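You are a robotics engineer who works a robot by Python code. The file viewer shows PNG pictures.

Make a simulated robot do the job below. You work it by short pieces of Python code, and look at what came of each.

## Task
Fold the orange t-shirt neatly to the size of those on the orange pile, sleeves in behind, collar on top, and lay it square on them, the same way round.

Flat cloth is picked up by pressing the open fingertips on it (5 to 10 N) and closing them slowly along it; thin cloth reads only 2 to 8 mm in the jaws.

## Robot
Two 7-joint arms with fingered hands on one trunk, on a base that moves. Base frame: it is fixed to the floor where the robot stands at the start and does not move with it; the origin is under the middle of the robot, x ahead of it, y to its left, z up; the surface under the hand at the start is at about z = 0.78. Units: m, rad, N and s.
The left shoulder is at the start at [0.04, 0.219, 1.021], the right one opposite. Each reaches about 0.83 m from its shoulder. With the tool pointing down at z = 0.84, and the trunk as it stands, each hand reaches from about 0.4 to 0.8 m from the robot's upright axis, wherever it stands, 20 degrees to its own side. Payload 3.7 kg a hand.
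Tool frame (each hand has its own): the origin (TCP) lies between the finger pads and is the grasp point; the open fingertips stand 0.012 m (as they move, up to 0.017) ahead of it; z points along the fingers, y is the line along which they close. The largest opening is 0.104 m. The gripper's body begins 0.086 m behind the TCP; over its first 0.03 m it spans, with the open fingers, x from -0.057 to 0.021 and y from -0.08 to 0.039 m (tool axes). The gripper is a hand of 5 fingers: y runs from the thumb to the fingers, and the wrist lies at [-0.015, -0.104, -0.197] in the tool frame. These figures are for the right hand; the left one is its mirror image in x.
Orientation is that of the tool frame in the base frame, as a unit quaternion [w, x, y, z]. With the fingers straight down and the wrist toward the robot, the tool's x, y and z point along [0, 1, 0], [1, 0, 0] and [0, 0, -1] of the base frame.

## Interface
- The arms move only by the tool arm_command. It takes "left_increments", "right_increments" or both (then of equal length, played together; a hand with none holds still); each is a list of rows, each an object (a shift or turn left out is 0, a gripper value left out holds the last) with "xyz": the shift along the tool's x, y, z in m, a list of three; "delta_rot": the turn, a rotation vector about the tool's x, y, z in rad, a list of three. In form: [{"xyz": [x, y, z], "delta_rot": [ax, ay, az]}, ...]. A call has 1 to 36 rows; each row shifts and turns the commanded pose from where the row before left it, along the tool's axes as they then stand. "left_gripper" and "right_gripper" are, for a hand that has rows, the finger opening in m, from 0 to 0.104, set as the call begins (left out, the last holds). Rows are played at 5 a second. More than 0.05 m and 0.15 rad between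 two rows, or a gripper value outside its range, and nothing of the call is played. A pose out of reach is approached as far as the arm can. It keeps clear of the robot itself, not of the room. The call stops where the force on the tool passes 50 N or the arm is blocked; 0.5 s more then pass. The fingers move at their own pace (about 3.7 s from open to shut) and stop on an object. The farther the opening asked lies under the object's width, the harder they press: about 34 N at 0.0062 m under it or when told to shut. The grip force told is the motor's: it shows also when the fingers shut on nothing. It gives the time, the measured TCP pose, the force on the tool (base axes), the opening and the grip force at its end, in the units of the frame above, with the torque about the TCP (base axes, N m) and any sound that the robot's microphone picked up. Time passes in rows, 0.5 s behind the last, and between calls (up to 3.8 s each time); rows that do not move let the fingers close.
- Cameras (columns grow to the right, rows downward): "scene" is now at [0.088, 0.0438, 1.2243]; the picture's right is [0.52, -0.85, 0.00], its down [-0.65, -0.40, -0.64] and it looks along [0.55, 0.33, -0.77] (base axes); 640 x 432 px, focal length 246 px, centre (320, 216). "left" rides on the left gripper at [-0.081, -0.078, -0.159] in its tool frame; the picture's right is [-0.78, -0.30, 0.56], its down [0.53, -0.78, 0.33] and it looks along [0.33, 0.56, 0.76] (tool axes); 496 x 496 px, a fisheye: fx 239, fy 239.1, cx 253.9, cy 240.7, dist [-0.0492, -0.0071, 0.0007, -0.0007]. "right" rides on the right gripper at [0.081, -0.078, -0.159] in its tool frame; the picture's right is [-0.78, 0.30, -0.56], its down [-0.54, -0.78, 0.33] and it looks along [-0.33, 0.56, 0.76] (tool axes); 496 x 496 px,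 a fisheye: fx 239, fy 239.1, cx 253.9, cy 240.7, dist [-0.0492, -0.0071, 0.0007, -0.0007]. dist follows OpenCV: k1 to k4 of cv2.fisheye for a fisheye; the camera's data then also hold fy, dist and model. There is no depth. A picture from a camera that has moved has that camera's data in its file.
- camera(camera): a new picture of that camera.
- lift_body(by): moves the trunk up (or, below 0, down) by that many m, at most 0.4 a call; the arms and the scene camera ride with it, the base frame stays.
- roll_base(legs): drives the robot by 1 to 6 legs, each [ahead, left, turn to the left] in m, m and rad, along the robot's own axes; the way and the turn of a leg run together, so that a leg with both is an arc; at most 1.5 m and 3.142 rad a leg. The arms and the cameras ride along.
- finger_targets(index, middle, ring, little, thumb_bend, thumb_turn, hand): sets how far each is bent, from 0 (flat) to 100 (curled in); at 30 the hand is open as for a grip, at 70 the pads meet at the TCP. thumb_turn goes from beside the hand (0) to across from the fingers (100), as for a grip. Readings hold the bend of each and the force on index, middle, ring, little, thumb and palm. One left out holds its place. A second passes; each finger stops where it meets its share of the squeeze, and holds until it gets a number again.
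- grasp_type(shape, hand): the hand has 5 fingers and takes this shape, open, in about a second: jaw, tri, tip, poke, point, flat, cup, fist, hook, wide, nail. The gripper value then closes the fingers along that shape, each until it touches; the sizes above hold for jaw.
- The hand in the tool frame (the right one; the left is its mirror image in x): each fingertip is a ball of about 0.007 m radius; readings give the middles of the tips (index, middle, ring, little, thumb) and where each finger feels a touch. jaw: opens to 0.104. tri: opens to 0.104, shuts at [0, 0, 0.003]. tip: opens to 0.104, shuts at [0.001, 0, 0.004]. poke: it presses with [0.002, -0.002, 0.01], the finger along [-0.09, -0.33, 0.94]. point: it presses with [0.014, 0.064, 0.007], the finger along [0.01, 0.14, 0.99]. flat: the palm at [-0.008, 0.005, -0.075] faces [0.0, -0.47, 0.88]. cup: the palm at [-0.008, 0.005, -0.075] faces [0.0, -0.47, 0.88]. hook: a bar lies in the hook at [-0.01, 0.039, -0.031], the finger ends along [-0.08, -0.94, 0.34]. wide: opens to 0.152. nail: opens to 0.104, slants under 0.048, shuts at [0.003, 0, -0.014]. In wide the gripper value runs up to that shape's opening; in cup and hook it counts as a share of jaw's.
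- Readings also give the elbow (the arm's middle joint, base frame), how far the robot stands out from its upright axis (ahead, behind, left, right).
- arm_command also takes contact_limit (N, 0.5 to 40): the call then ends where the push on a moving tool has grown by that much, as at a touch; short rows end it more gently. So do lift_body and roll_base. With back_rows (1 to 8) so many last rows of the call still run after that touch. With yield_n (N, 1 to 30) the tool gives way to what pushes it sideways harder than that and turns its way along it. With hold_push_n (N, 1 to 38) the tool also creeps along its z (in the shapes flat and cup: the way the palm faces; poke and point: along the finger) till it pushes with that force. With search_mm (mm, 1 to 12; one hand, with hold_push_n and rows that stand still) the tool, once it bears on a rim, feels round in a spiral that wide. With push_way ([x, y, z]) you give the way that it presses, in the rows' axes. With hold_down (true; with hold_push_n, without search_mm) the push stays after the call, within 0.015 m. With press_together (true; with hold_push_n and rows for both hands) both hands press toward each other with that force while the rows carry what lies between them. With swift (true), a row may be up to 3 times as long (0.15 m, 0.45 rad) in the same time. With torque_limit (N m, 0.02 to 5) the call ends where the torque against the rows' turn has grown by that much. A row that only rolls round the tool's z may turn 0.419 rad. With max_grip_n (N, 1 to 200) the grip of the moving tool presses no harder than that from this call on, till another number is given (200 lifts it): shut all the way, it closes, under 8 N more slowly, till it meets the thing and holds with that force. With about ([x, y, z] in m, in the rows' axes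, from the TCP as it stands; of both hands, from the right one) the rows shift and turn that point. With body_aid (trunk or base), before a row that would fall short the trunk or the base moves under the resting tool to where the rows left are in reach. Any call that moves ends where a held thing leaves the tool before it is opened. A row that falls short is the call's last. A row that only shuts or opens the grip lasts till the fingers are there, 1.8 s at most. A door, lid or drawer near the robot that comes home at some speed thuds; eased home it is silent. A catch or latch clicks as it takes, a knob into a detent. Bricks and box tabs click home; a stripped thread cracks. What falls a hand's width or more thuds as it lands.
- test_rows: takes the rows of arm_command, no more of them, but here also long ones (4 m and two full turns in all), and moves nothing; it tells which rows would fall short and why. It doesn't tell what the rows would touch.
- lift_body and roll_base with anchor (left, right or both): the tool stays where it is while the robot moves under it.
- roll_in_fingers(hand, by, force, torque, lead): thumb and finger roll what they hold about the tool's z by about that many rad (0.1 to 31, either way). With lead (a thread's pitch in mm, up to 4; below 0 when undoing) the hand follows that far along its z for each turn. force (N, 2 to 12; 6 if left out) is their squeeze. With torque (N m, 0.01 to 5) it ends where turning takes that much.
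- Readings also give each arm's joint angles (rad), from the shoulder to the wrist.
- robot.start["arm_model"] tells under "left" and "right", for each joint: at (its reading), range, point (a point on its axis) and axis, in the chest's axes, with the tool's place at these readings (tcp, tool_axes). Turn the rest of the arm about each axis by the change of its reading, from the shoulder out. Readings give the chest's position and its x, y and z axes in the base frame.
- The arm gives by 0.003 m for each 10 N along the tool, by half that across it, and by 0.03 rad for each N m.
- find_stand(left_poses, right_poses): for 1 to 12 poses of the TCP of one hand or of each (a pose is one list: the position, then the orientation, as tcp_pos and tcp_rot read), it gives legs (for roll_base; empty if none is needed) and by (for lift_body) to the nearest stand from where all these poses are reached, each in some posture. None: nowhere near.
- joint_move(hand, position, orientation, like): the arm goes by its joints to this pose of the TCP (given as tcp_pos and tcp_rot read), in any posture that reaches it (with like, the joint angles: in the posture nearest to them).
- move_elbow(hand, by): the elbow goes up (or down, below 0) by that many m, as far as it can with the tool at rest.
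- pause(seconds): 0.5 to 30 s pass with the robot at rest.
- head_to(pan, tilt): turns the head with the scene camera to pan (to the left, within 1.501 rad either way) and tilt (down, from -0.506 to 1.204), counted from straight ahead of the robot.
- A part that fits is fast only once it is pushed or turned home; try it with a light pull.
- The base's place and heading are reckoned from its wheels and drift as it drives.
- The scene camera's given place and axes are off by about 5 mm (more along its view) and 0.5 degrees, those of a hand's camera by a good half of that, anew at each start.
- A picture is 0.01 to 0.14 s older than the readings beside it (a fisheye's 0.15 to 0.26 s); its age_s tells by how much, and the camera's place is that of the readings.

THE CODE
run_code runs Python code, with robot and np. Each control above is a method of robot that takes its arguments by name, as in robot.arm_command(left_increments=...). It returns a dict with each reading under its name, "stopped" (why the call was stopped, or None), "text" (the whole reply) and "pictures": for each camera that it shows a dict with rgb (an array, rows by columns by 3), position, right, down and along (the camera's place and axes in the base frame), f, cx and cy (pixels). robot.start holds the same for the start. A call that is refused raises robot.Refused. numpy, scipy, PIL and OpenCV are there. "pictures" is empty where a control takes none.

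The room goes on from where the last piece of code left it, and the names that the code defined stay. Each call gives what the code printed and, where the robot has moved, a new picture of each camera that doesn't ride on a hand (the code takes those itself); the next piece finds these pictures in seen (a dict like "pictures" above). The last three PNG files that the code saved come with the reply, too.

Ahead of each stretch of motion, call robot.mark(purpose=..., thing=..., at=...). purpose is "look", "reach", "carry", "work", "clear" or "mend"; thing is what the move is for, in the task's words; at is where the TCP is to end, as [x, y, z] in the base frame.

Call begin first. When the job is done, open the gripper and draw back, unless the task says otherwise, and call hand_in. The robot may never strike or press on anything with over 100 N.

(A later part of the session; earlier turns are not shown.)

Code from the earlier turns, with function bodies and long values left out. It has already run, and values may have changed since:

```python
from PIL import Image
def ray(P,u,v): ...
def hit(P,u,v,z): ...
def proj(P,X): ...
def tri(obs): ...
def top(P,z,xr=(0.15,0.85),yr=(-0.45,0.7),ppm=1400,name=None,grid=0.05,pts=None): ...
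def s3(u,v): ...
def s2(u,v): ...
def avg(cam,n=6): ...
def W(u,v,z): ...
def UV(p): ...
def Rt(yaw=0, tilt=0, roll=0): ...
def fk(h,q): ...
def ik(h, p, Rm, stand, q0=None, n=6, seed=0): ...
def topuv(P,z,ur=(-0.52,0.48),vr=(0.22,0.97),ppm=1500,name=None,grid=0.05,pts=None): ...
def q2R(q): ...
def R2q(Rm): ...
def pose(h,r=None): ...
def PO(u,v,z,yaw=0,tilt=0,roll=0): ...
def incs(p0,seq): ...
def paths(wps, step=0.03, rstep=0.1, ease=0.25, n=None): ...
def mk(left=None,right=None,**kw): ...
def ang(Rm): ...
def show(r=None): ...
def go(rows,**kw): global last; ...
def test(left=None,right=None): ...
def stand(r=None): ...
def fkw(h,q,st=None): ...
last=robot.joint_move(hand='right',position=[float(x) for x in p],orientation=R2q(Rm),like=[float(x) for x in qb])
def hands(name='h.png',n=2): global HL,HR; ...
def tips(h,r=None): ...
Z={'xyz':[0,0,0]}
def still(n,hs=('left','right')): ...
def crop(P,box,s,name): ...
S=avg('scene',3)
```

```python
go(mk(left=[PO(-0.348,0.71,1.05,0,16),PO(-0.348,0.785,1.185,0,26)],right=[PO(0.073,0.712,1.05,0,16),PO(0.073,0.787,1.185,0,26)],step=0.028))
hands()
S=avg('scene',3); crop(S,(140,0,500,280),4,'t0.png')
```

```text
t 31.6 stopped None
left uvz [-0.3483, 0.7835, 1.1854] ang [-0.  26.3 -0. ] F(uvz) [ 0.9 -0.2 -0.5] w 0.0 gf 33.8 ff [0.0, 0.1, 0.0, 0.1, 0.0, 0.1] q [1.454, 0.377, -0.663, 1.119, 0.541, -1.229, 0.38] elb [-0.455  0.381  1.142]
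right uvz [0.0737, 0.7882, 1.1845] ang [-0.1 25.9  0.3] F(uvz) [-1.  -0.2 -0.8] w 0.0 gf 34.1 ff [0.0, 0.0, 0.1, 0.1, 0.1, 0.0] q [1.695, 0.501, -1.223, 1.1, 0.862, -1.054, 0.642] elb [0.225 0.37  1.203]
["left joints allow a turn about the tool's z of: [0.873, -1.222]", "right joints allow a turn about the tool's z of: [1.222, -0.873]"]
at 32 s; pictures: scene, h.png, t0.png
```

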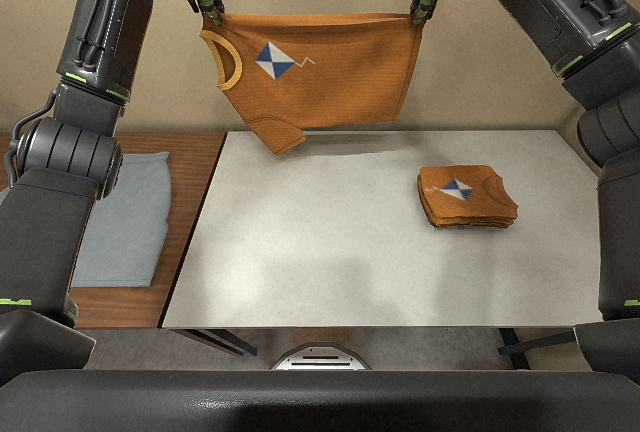

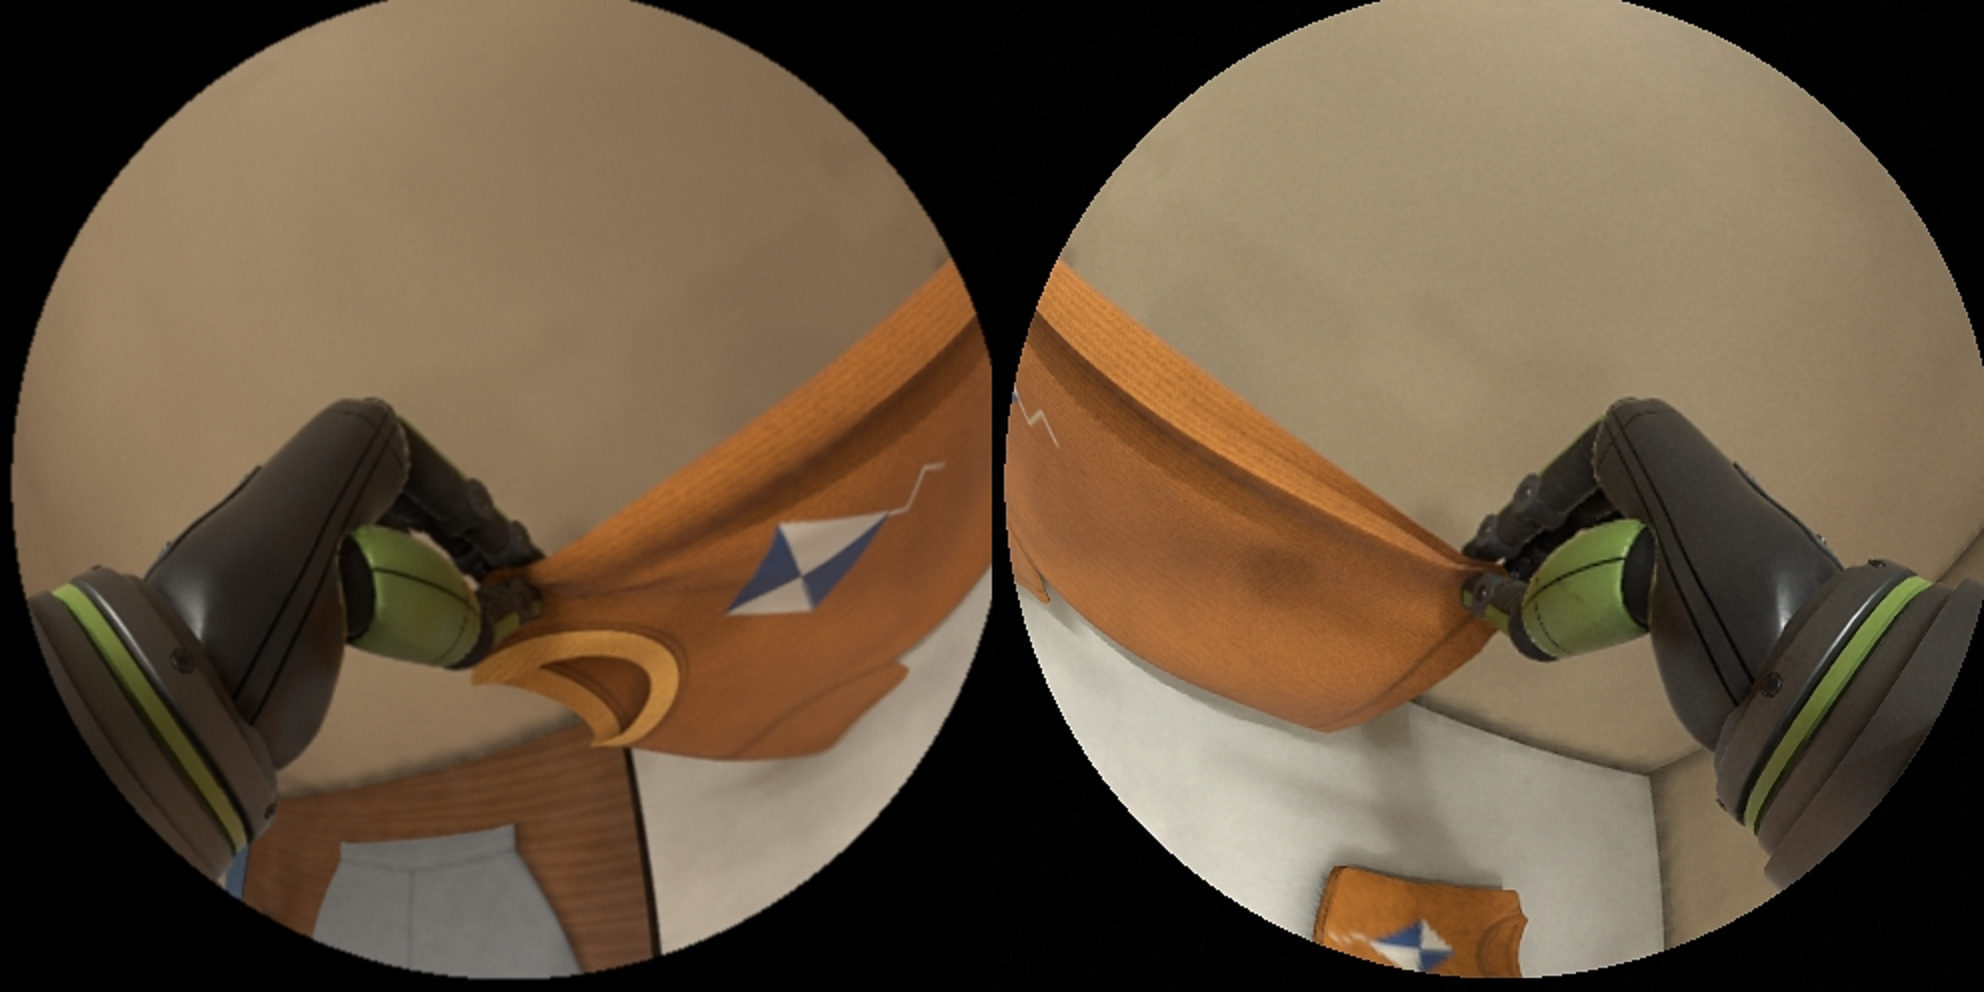

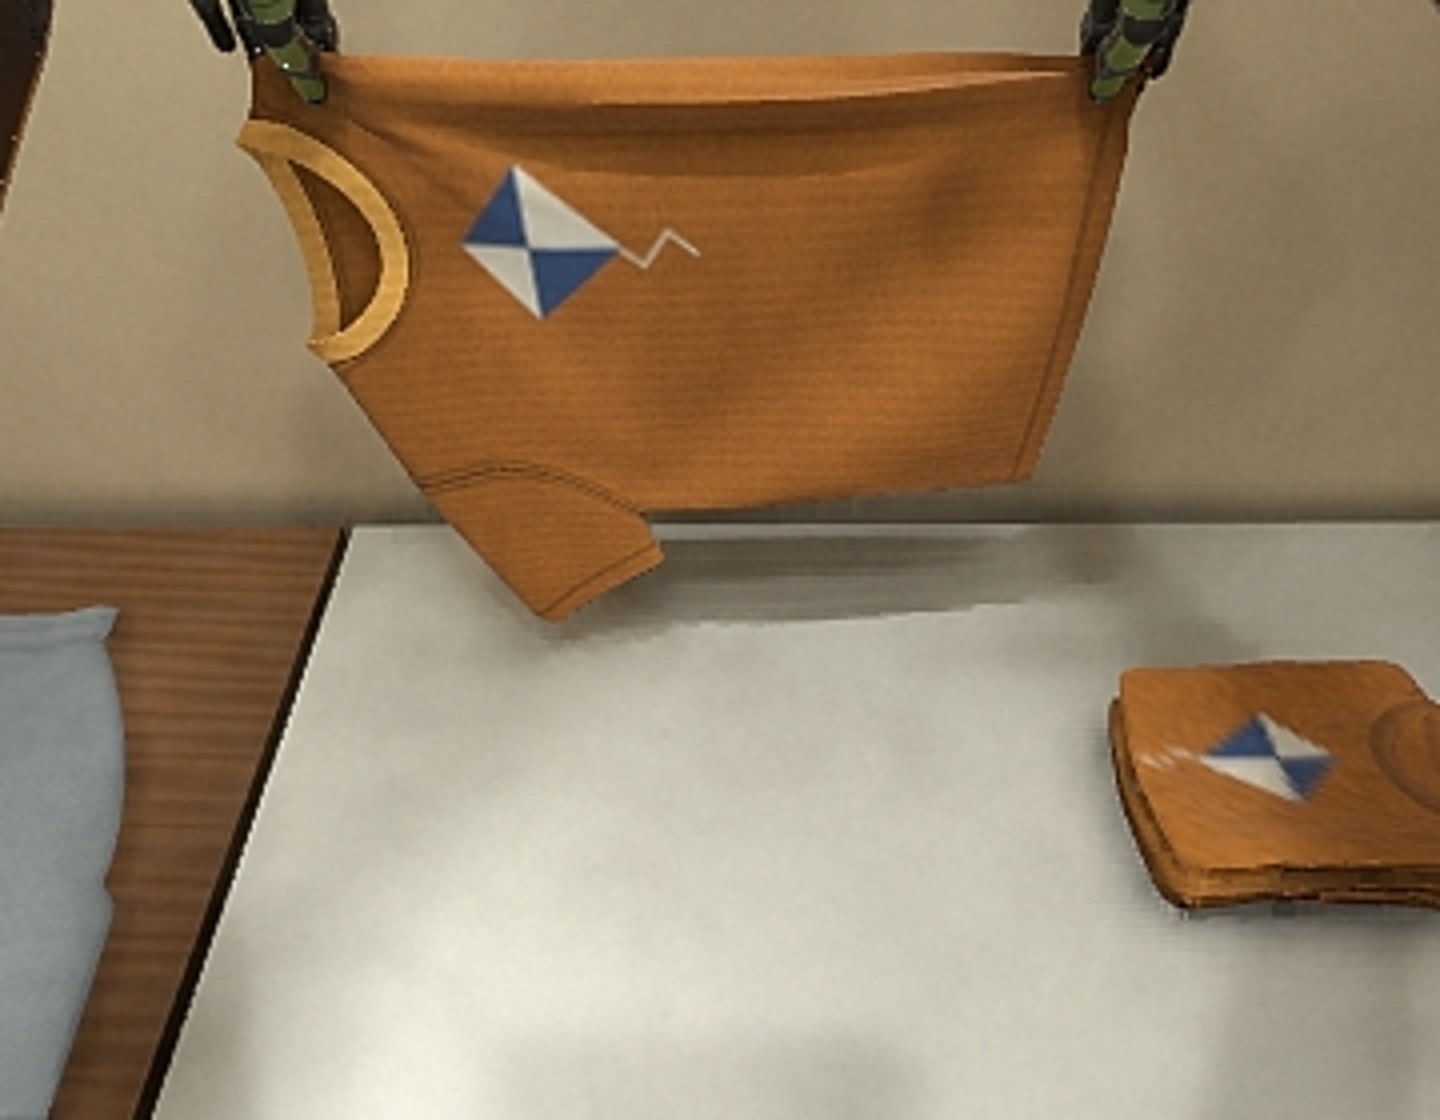

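```python
X,e=tri([(S,140+550/4-.4,618/4-.4),(HL,*s2(826,750))]); print(UV(X),e)
X,e=tri([(S,140+663/4-.4,555/4-.4),(HL,*s2(908,668)),(HR,*s2(1050-992,602))]); print(UV(X),e)
X,e=tri([(S,140+1030/4-.4,480/4-.4),(HR,*s2(1328-992,731))]); print(UV(X),e)
X,e=tri([(S,140+530/4-.4,247/4-.4),(HL,*s2(801,577))]); print(UV(X),e)
```

```text
[-0.27   0.747  0.841] [0.003 0.003]
[-0.176  0.77   0.882] [0.002 0.01  0.009]
[0.101 0.809 0.924] [0.002 0.002]
[-0.246  0.773  1.097] [0.002 0.002]
at 32 s; pictures: none, as the robot has not moved
```

```python
robot.mark(purpose="work",thing="orange t-shirt",at=[float(x) for x in W(0.073,0.445,0.80)])
vz=[(0.789,1.182),(0.797,1.175),(0.81,1.165),(0.822,1.153),(0.825,1.143),(0.80,1.13),(0.76,1.115),(0.725,1.095),(0.695,1.07),(0.672,1.048),(0.66,1.036)]
rows={'left_increments':incs(pose('left'),[PO(-0.348,v-0.002,z,0,26) for v,z in vz]),'right_increments':incs(pose('right'),[PO(0.073,v+0.002,z,0,26) for v,z in vz])}
print(robot.test_rows(**rows)['text'].split('\n')[0])
go(rows); hands()
S=avg('scene',3); crop(S,(140,0,500,280),4,'t0.png')
```

```text
every row is in reach
t 34.9 stopped None
left uvz [-0.348, 0.6579, 1.0354] ang [-0.1 26.2  0.1] F(uvz) [ 0.6  0.1 -0.5] w 0.0 gf 34.0 ff [0.1, 0.0, 0.0, 0.0, 0.1, 0.0] q [0.913, 0.684, -0.644, 1.885, 0.412, -1.297, 0.717] elb [-0.539  0.292  1.02 ]
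right uvz [0.073, 0.6618, 1.0358] ang [ 0.3 26.2 -0.4] F(uvz) [-0.6 -0.2 -0.8] w 0.0 gf 34.3 ff [0.1, 0.0, 0.0, 0.1, 0.0, 0.1] q [1.37, 0.867, -1.29, 1.88, 0.52, -1.148, 1.129] elb [0.319 0.303 1.123]
["left joints allow a turn about the tool's z of: [3.491, -2.094]", "right joints allow a turn about the tool's z of: [2.269, -3.491]"]
at 36 s; pictures: scene, h.png, t0.png
```

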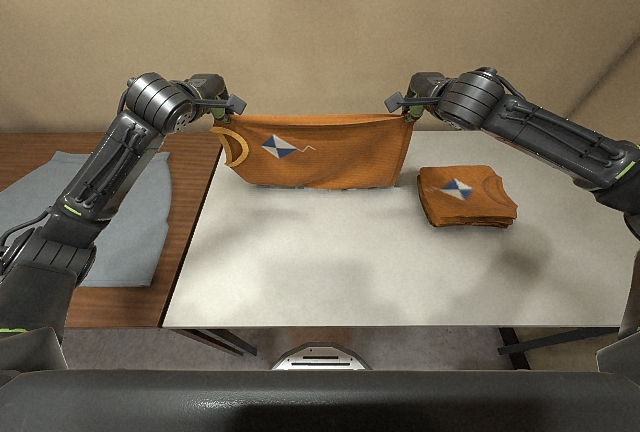

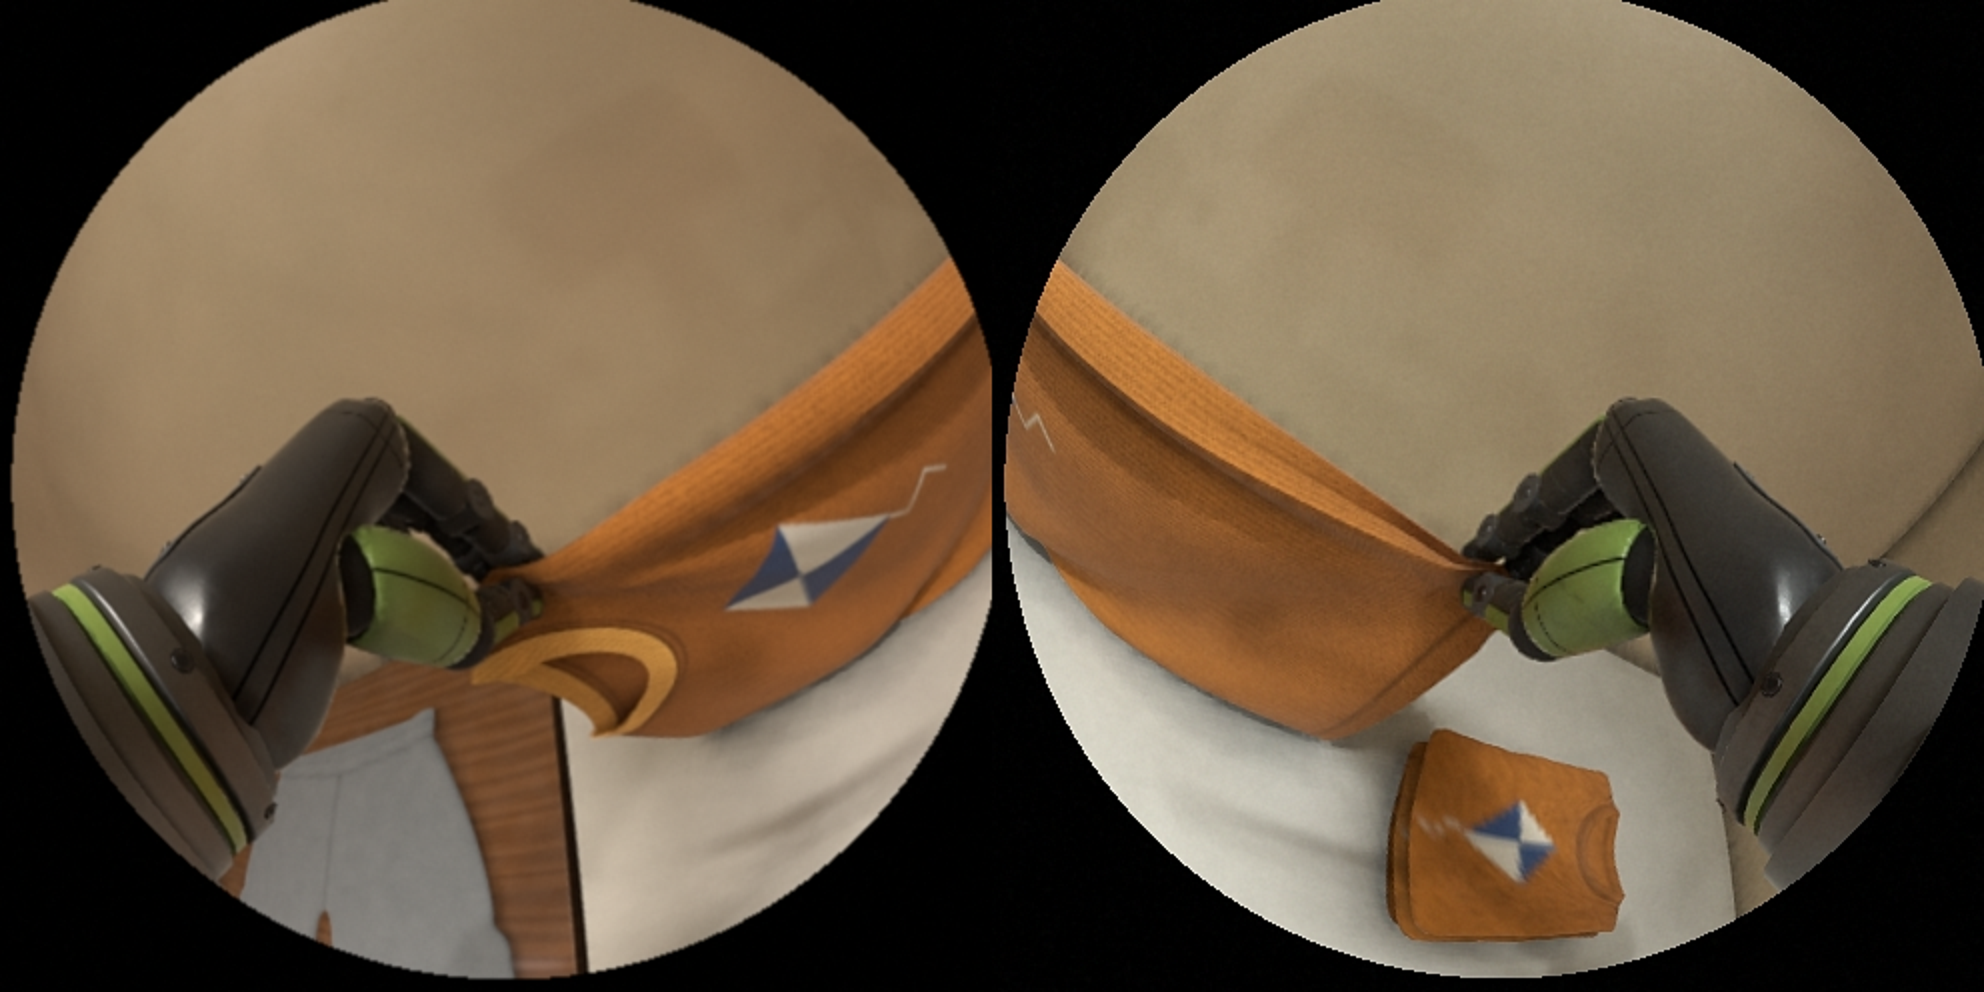

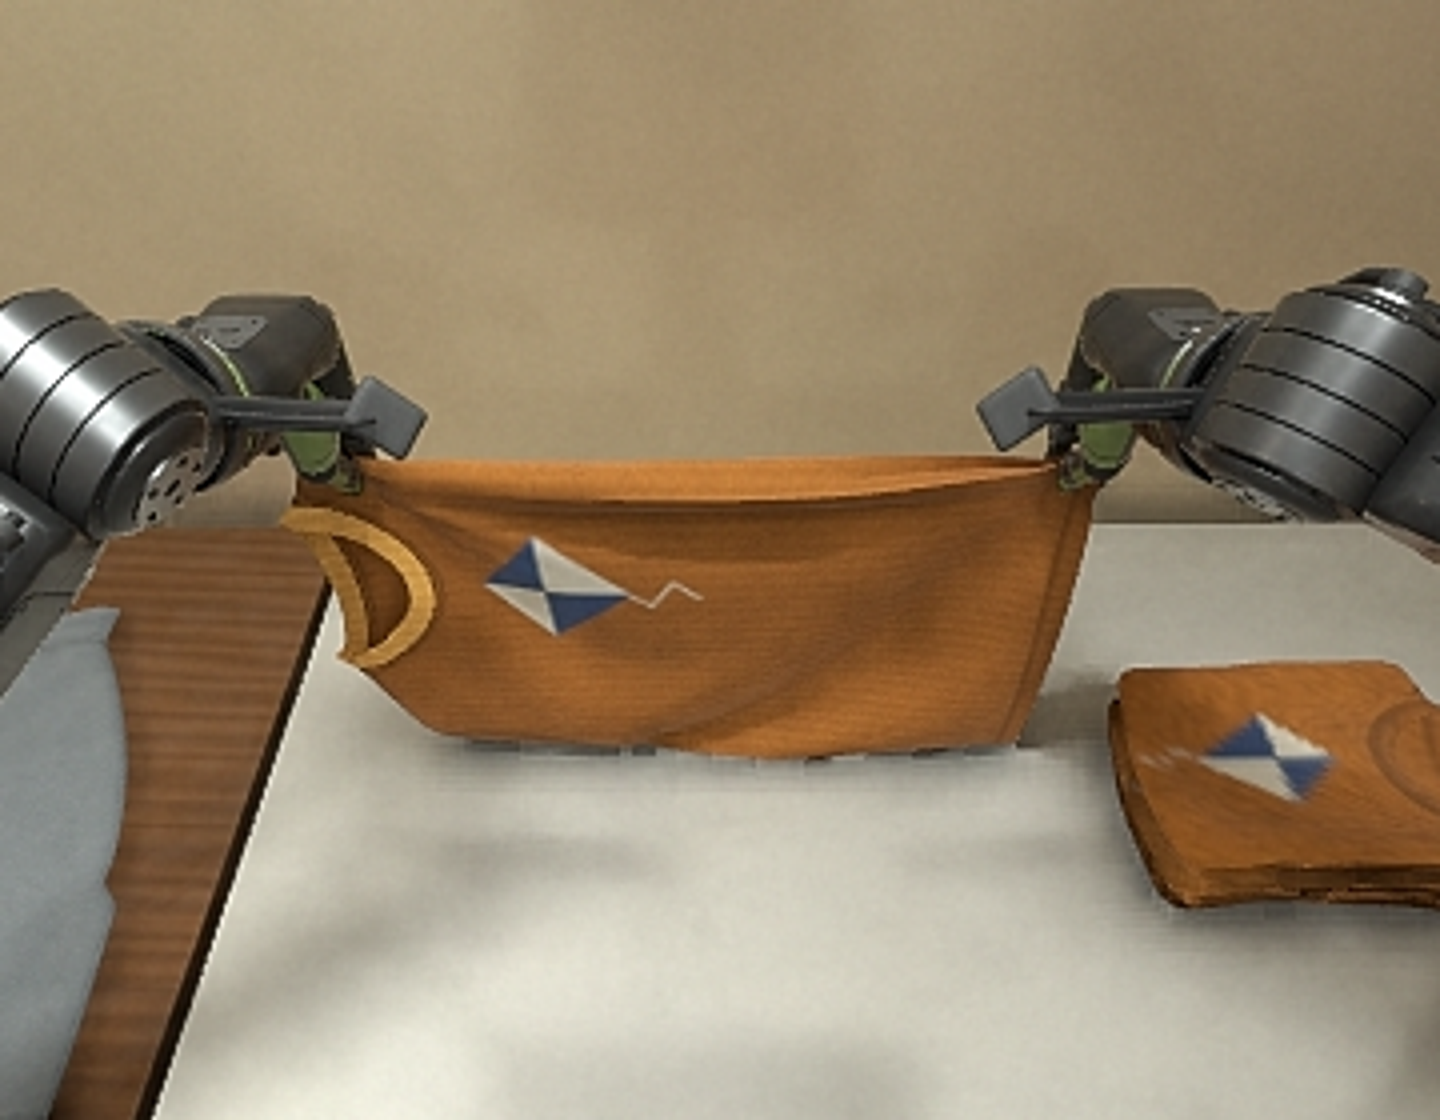

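```python
vz=[(0.60,1.022),(0.53,0.975),(0.465,0.895),(0.425,0.825)]
rows=mk(left=[PO(-0.348,v-0.002,z,0,26) for v,z in vz],right=[PO(0.073,v+0.002,z,0,26) for v,z in vz],step=0.028)
print(robot.test_rows(**rows)['text'].split('\n')[0])
go(rows); hands()
S=avg('scene',3); topuv(S,0.785,name='t0.png')
```

```text
every row is in reach
t 40.2 stopped None
left uvz [-0.3481, 0.4228, 0.8259] ang [ 0.1 25.7  0.2] F(uvz) [ 0.5 -0.3  0.1] w 0.0 gf 34.1 ff [0.0, 0.0, 0.0, 0.0, 0.0, 0.0] q [-0.072, 1.004, -0.724, 2.4, -0.417, -1.094, 1.321] elb [-0.608  0.084  0.98 ]
right uvz [0.073, 0.426, 0.8261] ang [-0.1 25.8 -0.1] F(uvz) [-0.4 -0.1 -0.2] w 0.0 gf 34.2 ff [0.1, 0.0, 0.1, 0.0, 0.0, 0.0] q [0.728, 1.1, -1.639, 2.4, -0.442, -1.344, 1.716] elb [0.364 0.194 1.041]
["left joints allow a turn about the tool's z of: [1.047, -1.745]", "right joints allow a turn about the tool's z of: [0.873, -1.396]"]
at 40 s; pictures: scene, h.png, t0.png
```

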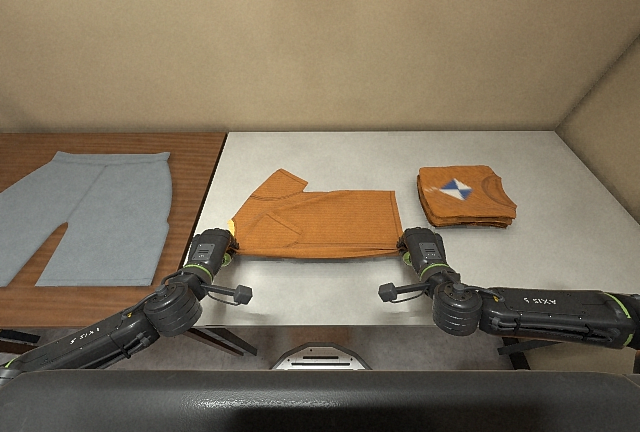

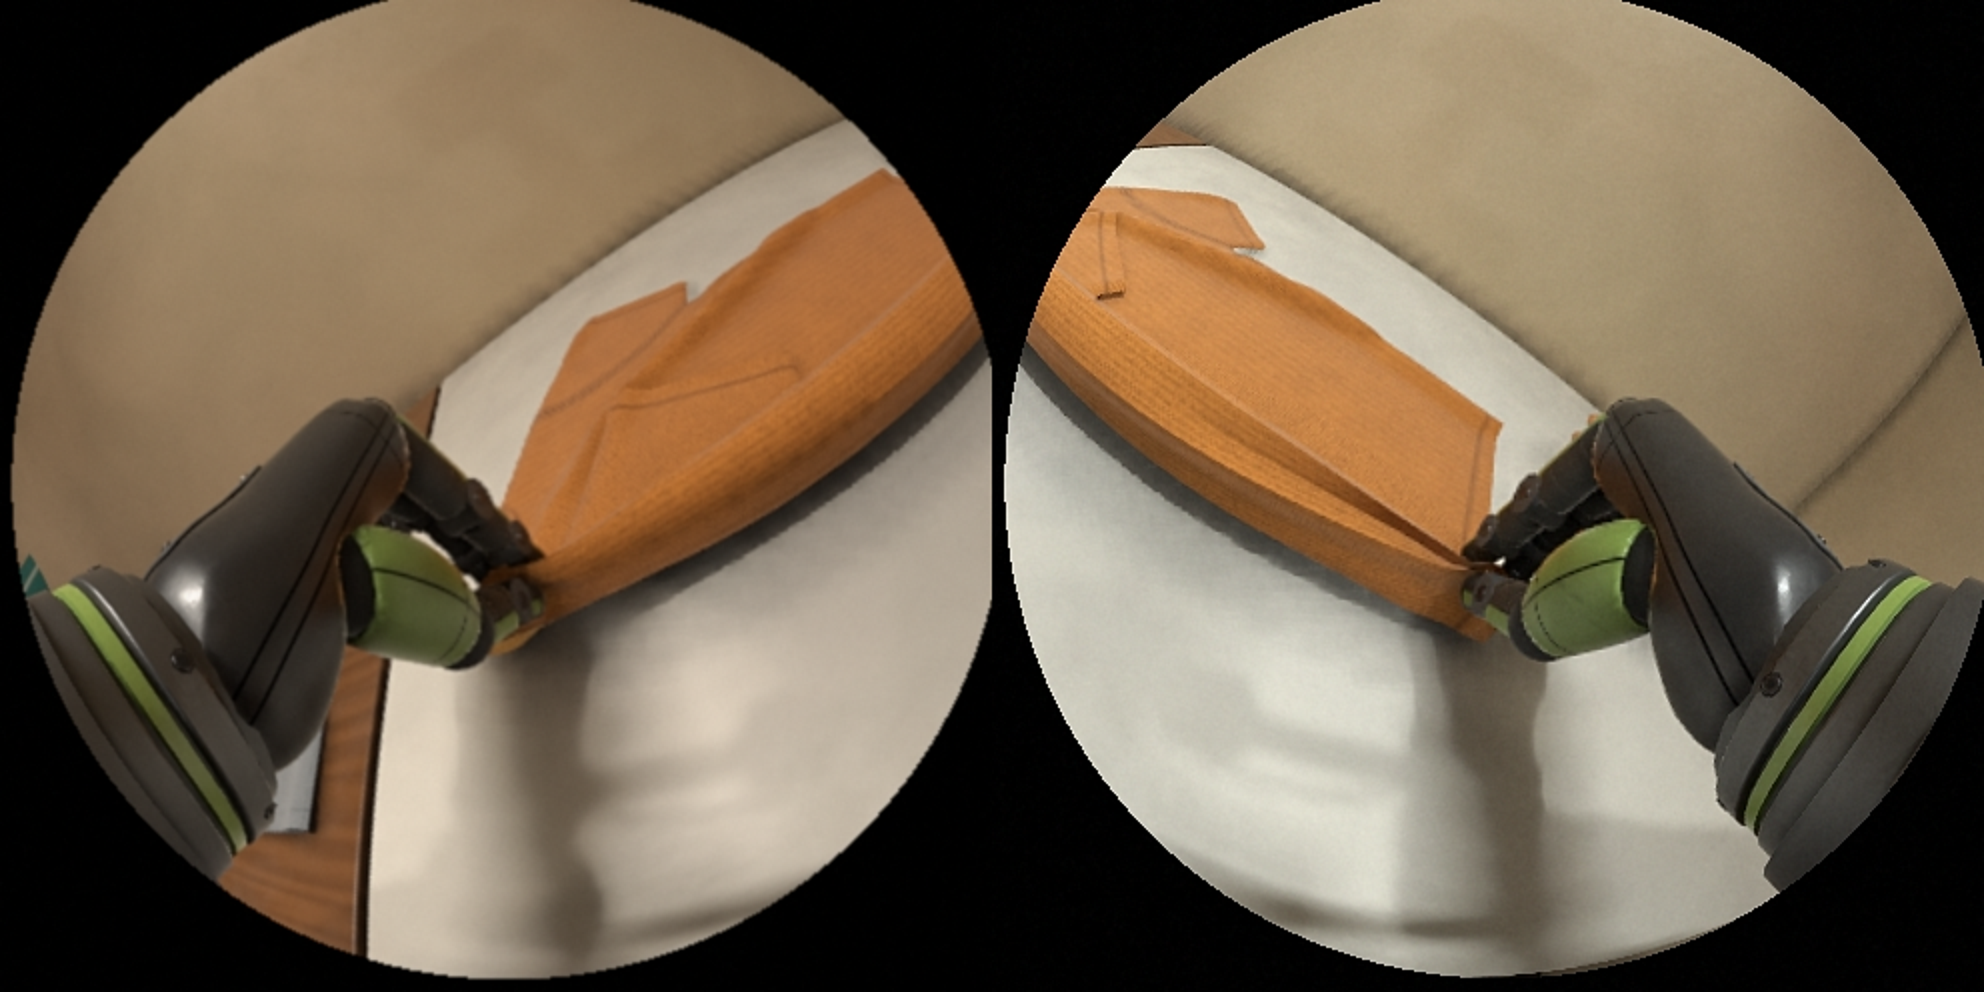

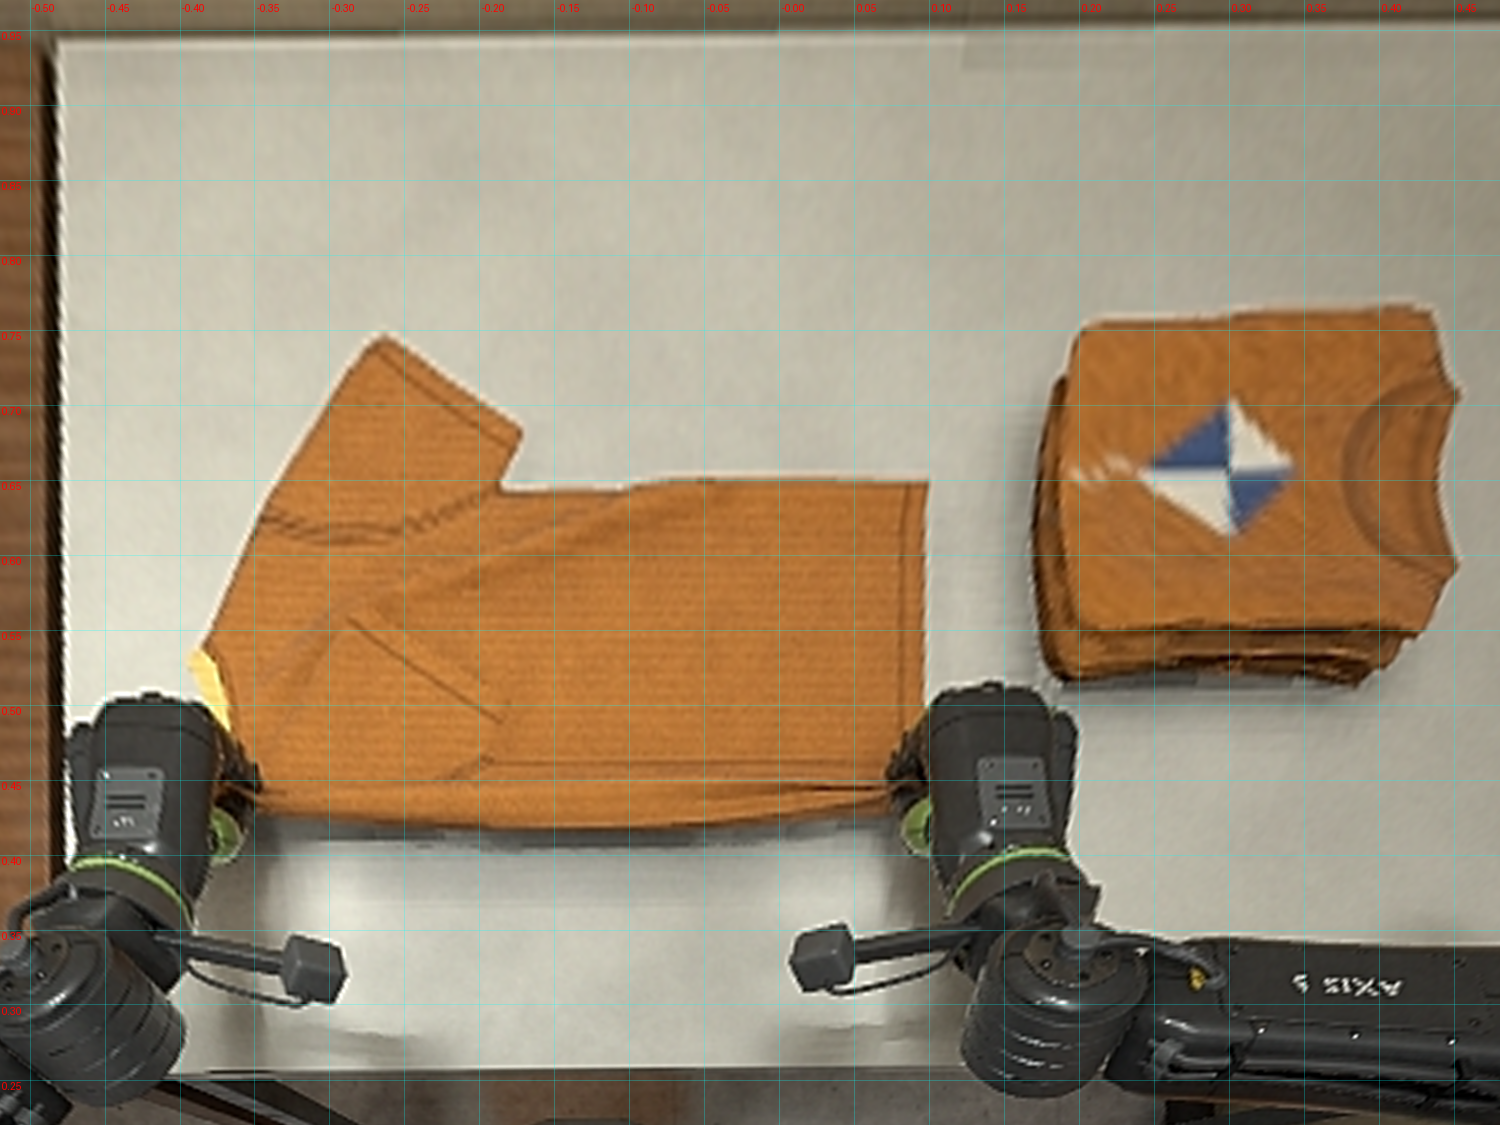

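```python
robot.mark(purpose="work",thing="orange t-shirt",at=[float(x) for x in W(0.075,0.385,0.804)])
last=robot.lift_body(by=0.06,anchor='both'); show()
rows=mk(left=[PO(-0.350,0.40,0.812,0,28),PO(-0.351,0.378,0.805,0,30)],right=[PO(0.074,0.404,0.812,0,28),PO(0.075,0.383,0.804,0,30)],step=0.012)
print(robot.test_rows(**rows)['text'].split('\n')[0])
go(rows); hands()
S=avg('scene',3); topuv(S,0.785,name='t0.png')
```

```text
t 41.8 stopped None
left uvz [-0.3473, 0.4221, 0.8248] ang [ 0.  25.6  0.2] F(uvz) [ 0.4 -0.3  0.2] w 0.0 gf 34.5 ff [0.0, 0.0, 0.0, 0.1, 0.0, 0.0] q [-0.12, 0.927, -0.775, 2.218, -0.586, -0.97, 1.422] elb [-0.593  0.072  1.02 ]
right uvz [0.0727, 0.4261, 0.8247] ang [-0.  25.7 -0.1] F(uvz) [-0.5 -0.3 -0.1] w 0.0 gf 34.0 ff [0.1, 0.1, 0.0, 0.0, 0.1, 0.0] q [0.646, 1.026, -1.688, 2.217, -0.574, -1.283, 1.829] elb [0.351 0.194 1.075]
every row is in reach
t 43.3 stopped None
left uvz [-0.3513, 0.378, 0.8067] ang [-0.  30.3 -0.3] F(uvz) [ 0.9  0.1 -0.1] w 0.0 gf 34.3 ff [0.0, 0.0, 0.0, 0.0, 0.0, 0.0] q [-0.33, 0.925, -0.756, 2.19, -0.937, -0.92, 1.642] elb [-0.592  0.03   1.026]
right uvz [0.0751, 0.3829, 0.8047] ang [ 0.1 30.2  0.4] F(uvz) [-1.1  0.  -0.2] w 0.0 gf 34.2 ff [0.0, 0.0, 0.0, 0.0, 0.0, 0.0] q [0.492, 1.019, -1.742, 2.182, -0.848, -1.354, 1.946] elb [0.35  0.17  1.059]
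["left joints allow a turn about the tool's z of: [1.222, -2.094]", "right joints allow a turn about the tool's z of: [2.443, -1.745]"]
at 43 s; pictures: scene, h.png, t0.png
```

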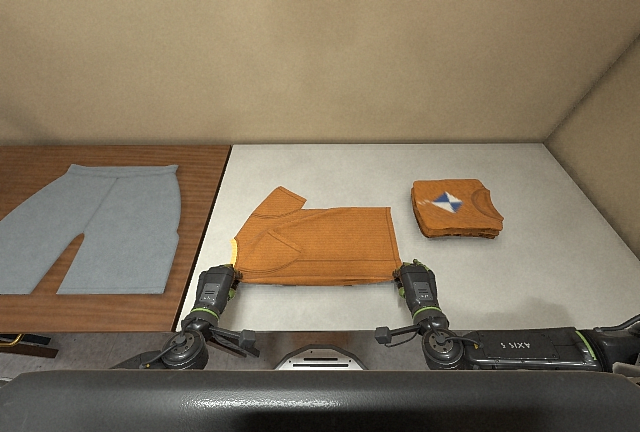

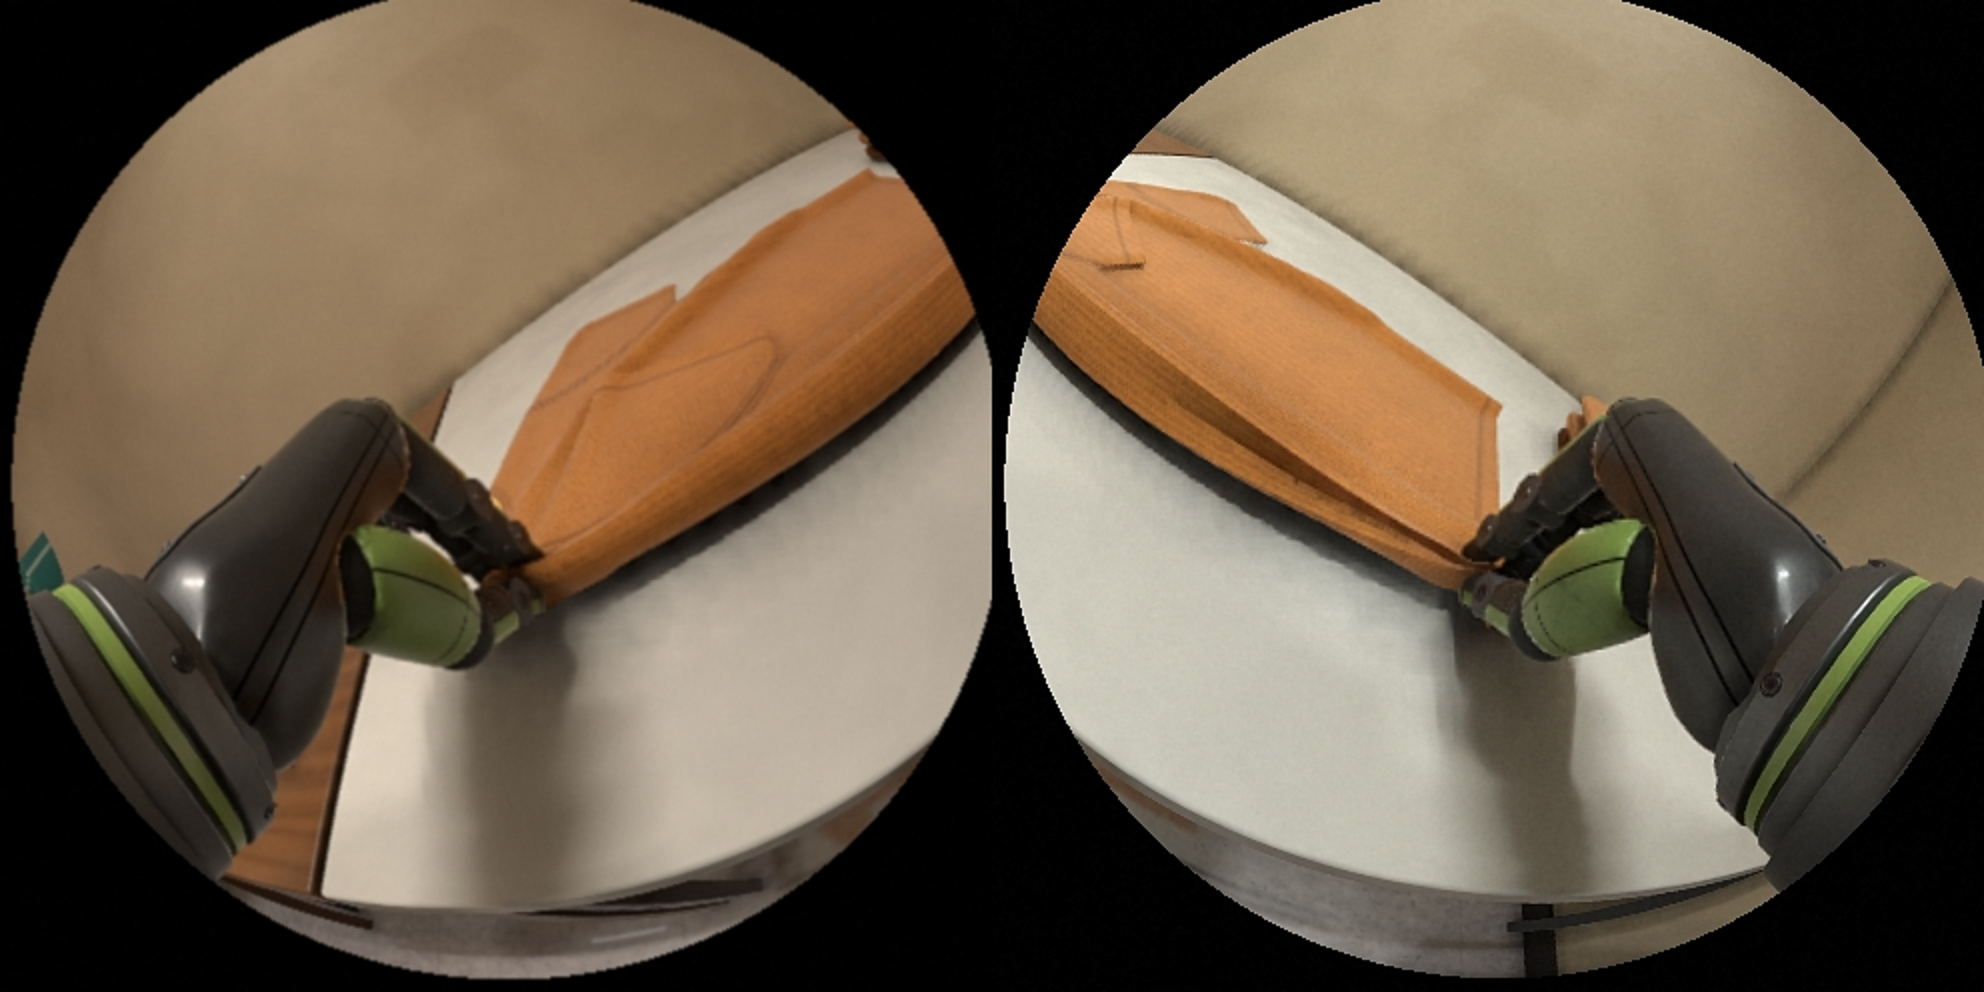

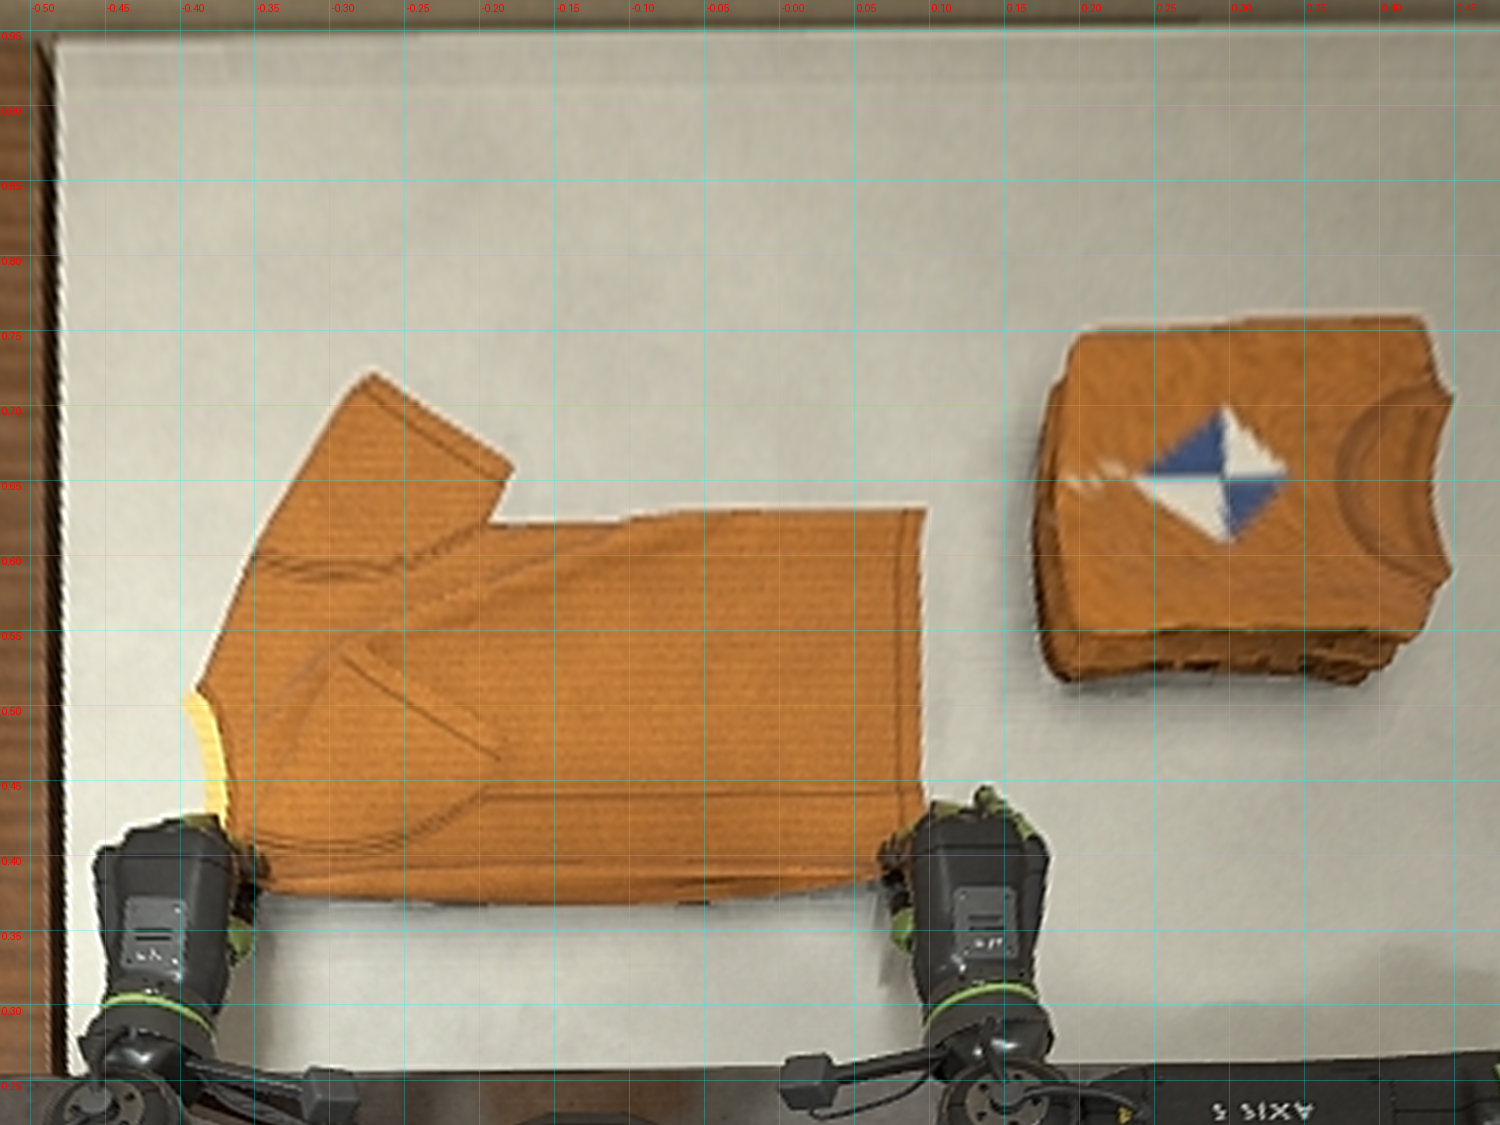

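```python
robot.mark(purpose="clear",thing="orange t-shirt",at=[float(x) for x in W(0.075,0.40,0.88)])
rows=mk(left=[PO(-0.351,0.358,0.828,0,26),PO(-0.345,0.385,0.865,0,12)],right=[PO(0.075,0.362,0.827,0,26),PO(0.075,0.39,0.865,0,12)],step=0.015)
rows={k:[dict(Z) for _ in range(5)]+v for k,v in rows.items()}
t=robot.test_rows(**rows)['text'].split('\n'); print(t[:2])
if t[0].startswith('every'):
    go(rows,left_gripper=0.026,right_gripper=0.026); hands()
    S=avg('scene',3); topuv(S,0.785,ur=(-0.47,0.17),vr=(0.3,0.78),ppm=2400,name='t0.png')
```

```text
['every row is in reach', 'left fingertips at the last pose, as now bent (base frame): [[0.313, 0.41, 0.861], [0.309, 0.427, 0.86], [0.303, 0.442, 0.863], [0.299, 0.457, 0.876], [0.299, 0.415, 0.859]]']
t 46.9 stopped None
left uvz [-0.3448, 0.3858, 0.8648] ang [ 0.1 11.8 -0.1] F(uvz) [ 0.2 -0.2  0. ] w 0.0281 gf 0.1 ff [0.0, 0.1, 0.1, 0.0, 0.0, 0.0] q [-0.045, 1.012, -0.71, 2.454, -0.112, -1.222, 1.192] elb [-0.61   0.088  1.042]
right uvz [0.0749, 0.3906, 0.8655] ang [-0.1 11.8 -0.1] F(uvz) [ 0.2 -0.2 -0.5] w 0.0281 gf 0.0 ff [0.1, 0.1, 0.1, 0.1, 0.0, 0.0] q [0.75, 1.126, -1.602, 2.452, -0.133, -1.339, 1.62] elb [0.368 0.192 1.108]
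["left joints allow a turn about the tool's z of: [5.236, -1.571]", "right joints allow a turn about the tool's z of: [0.698, -1.047]"]
at 47 s; pictures: scene, h.png, t0.png
```

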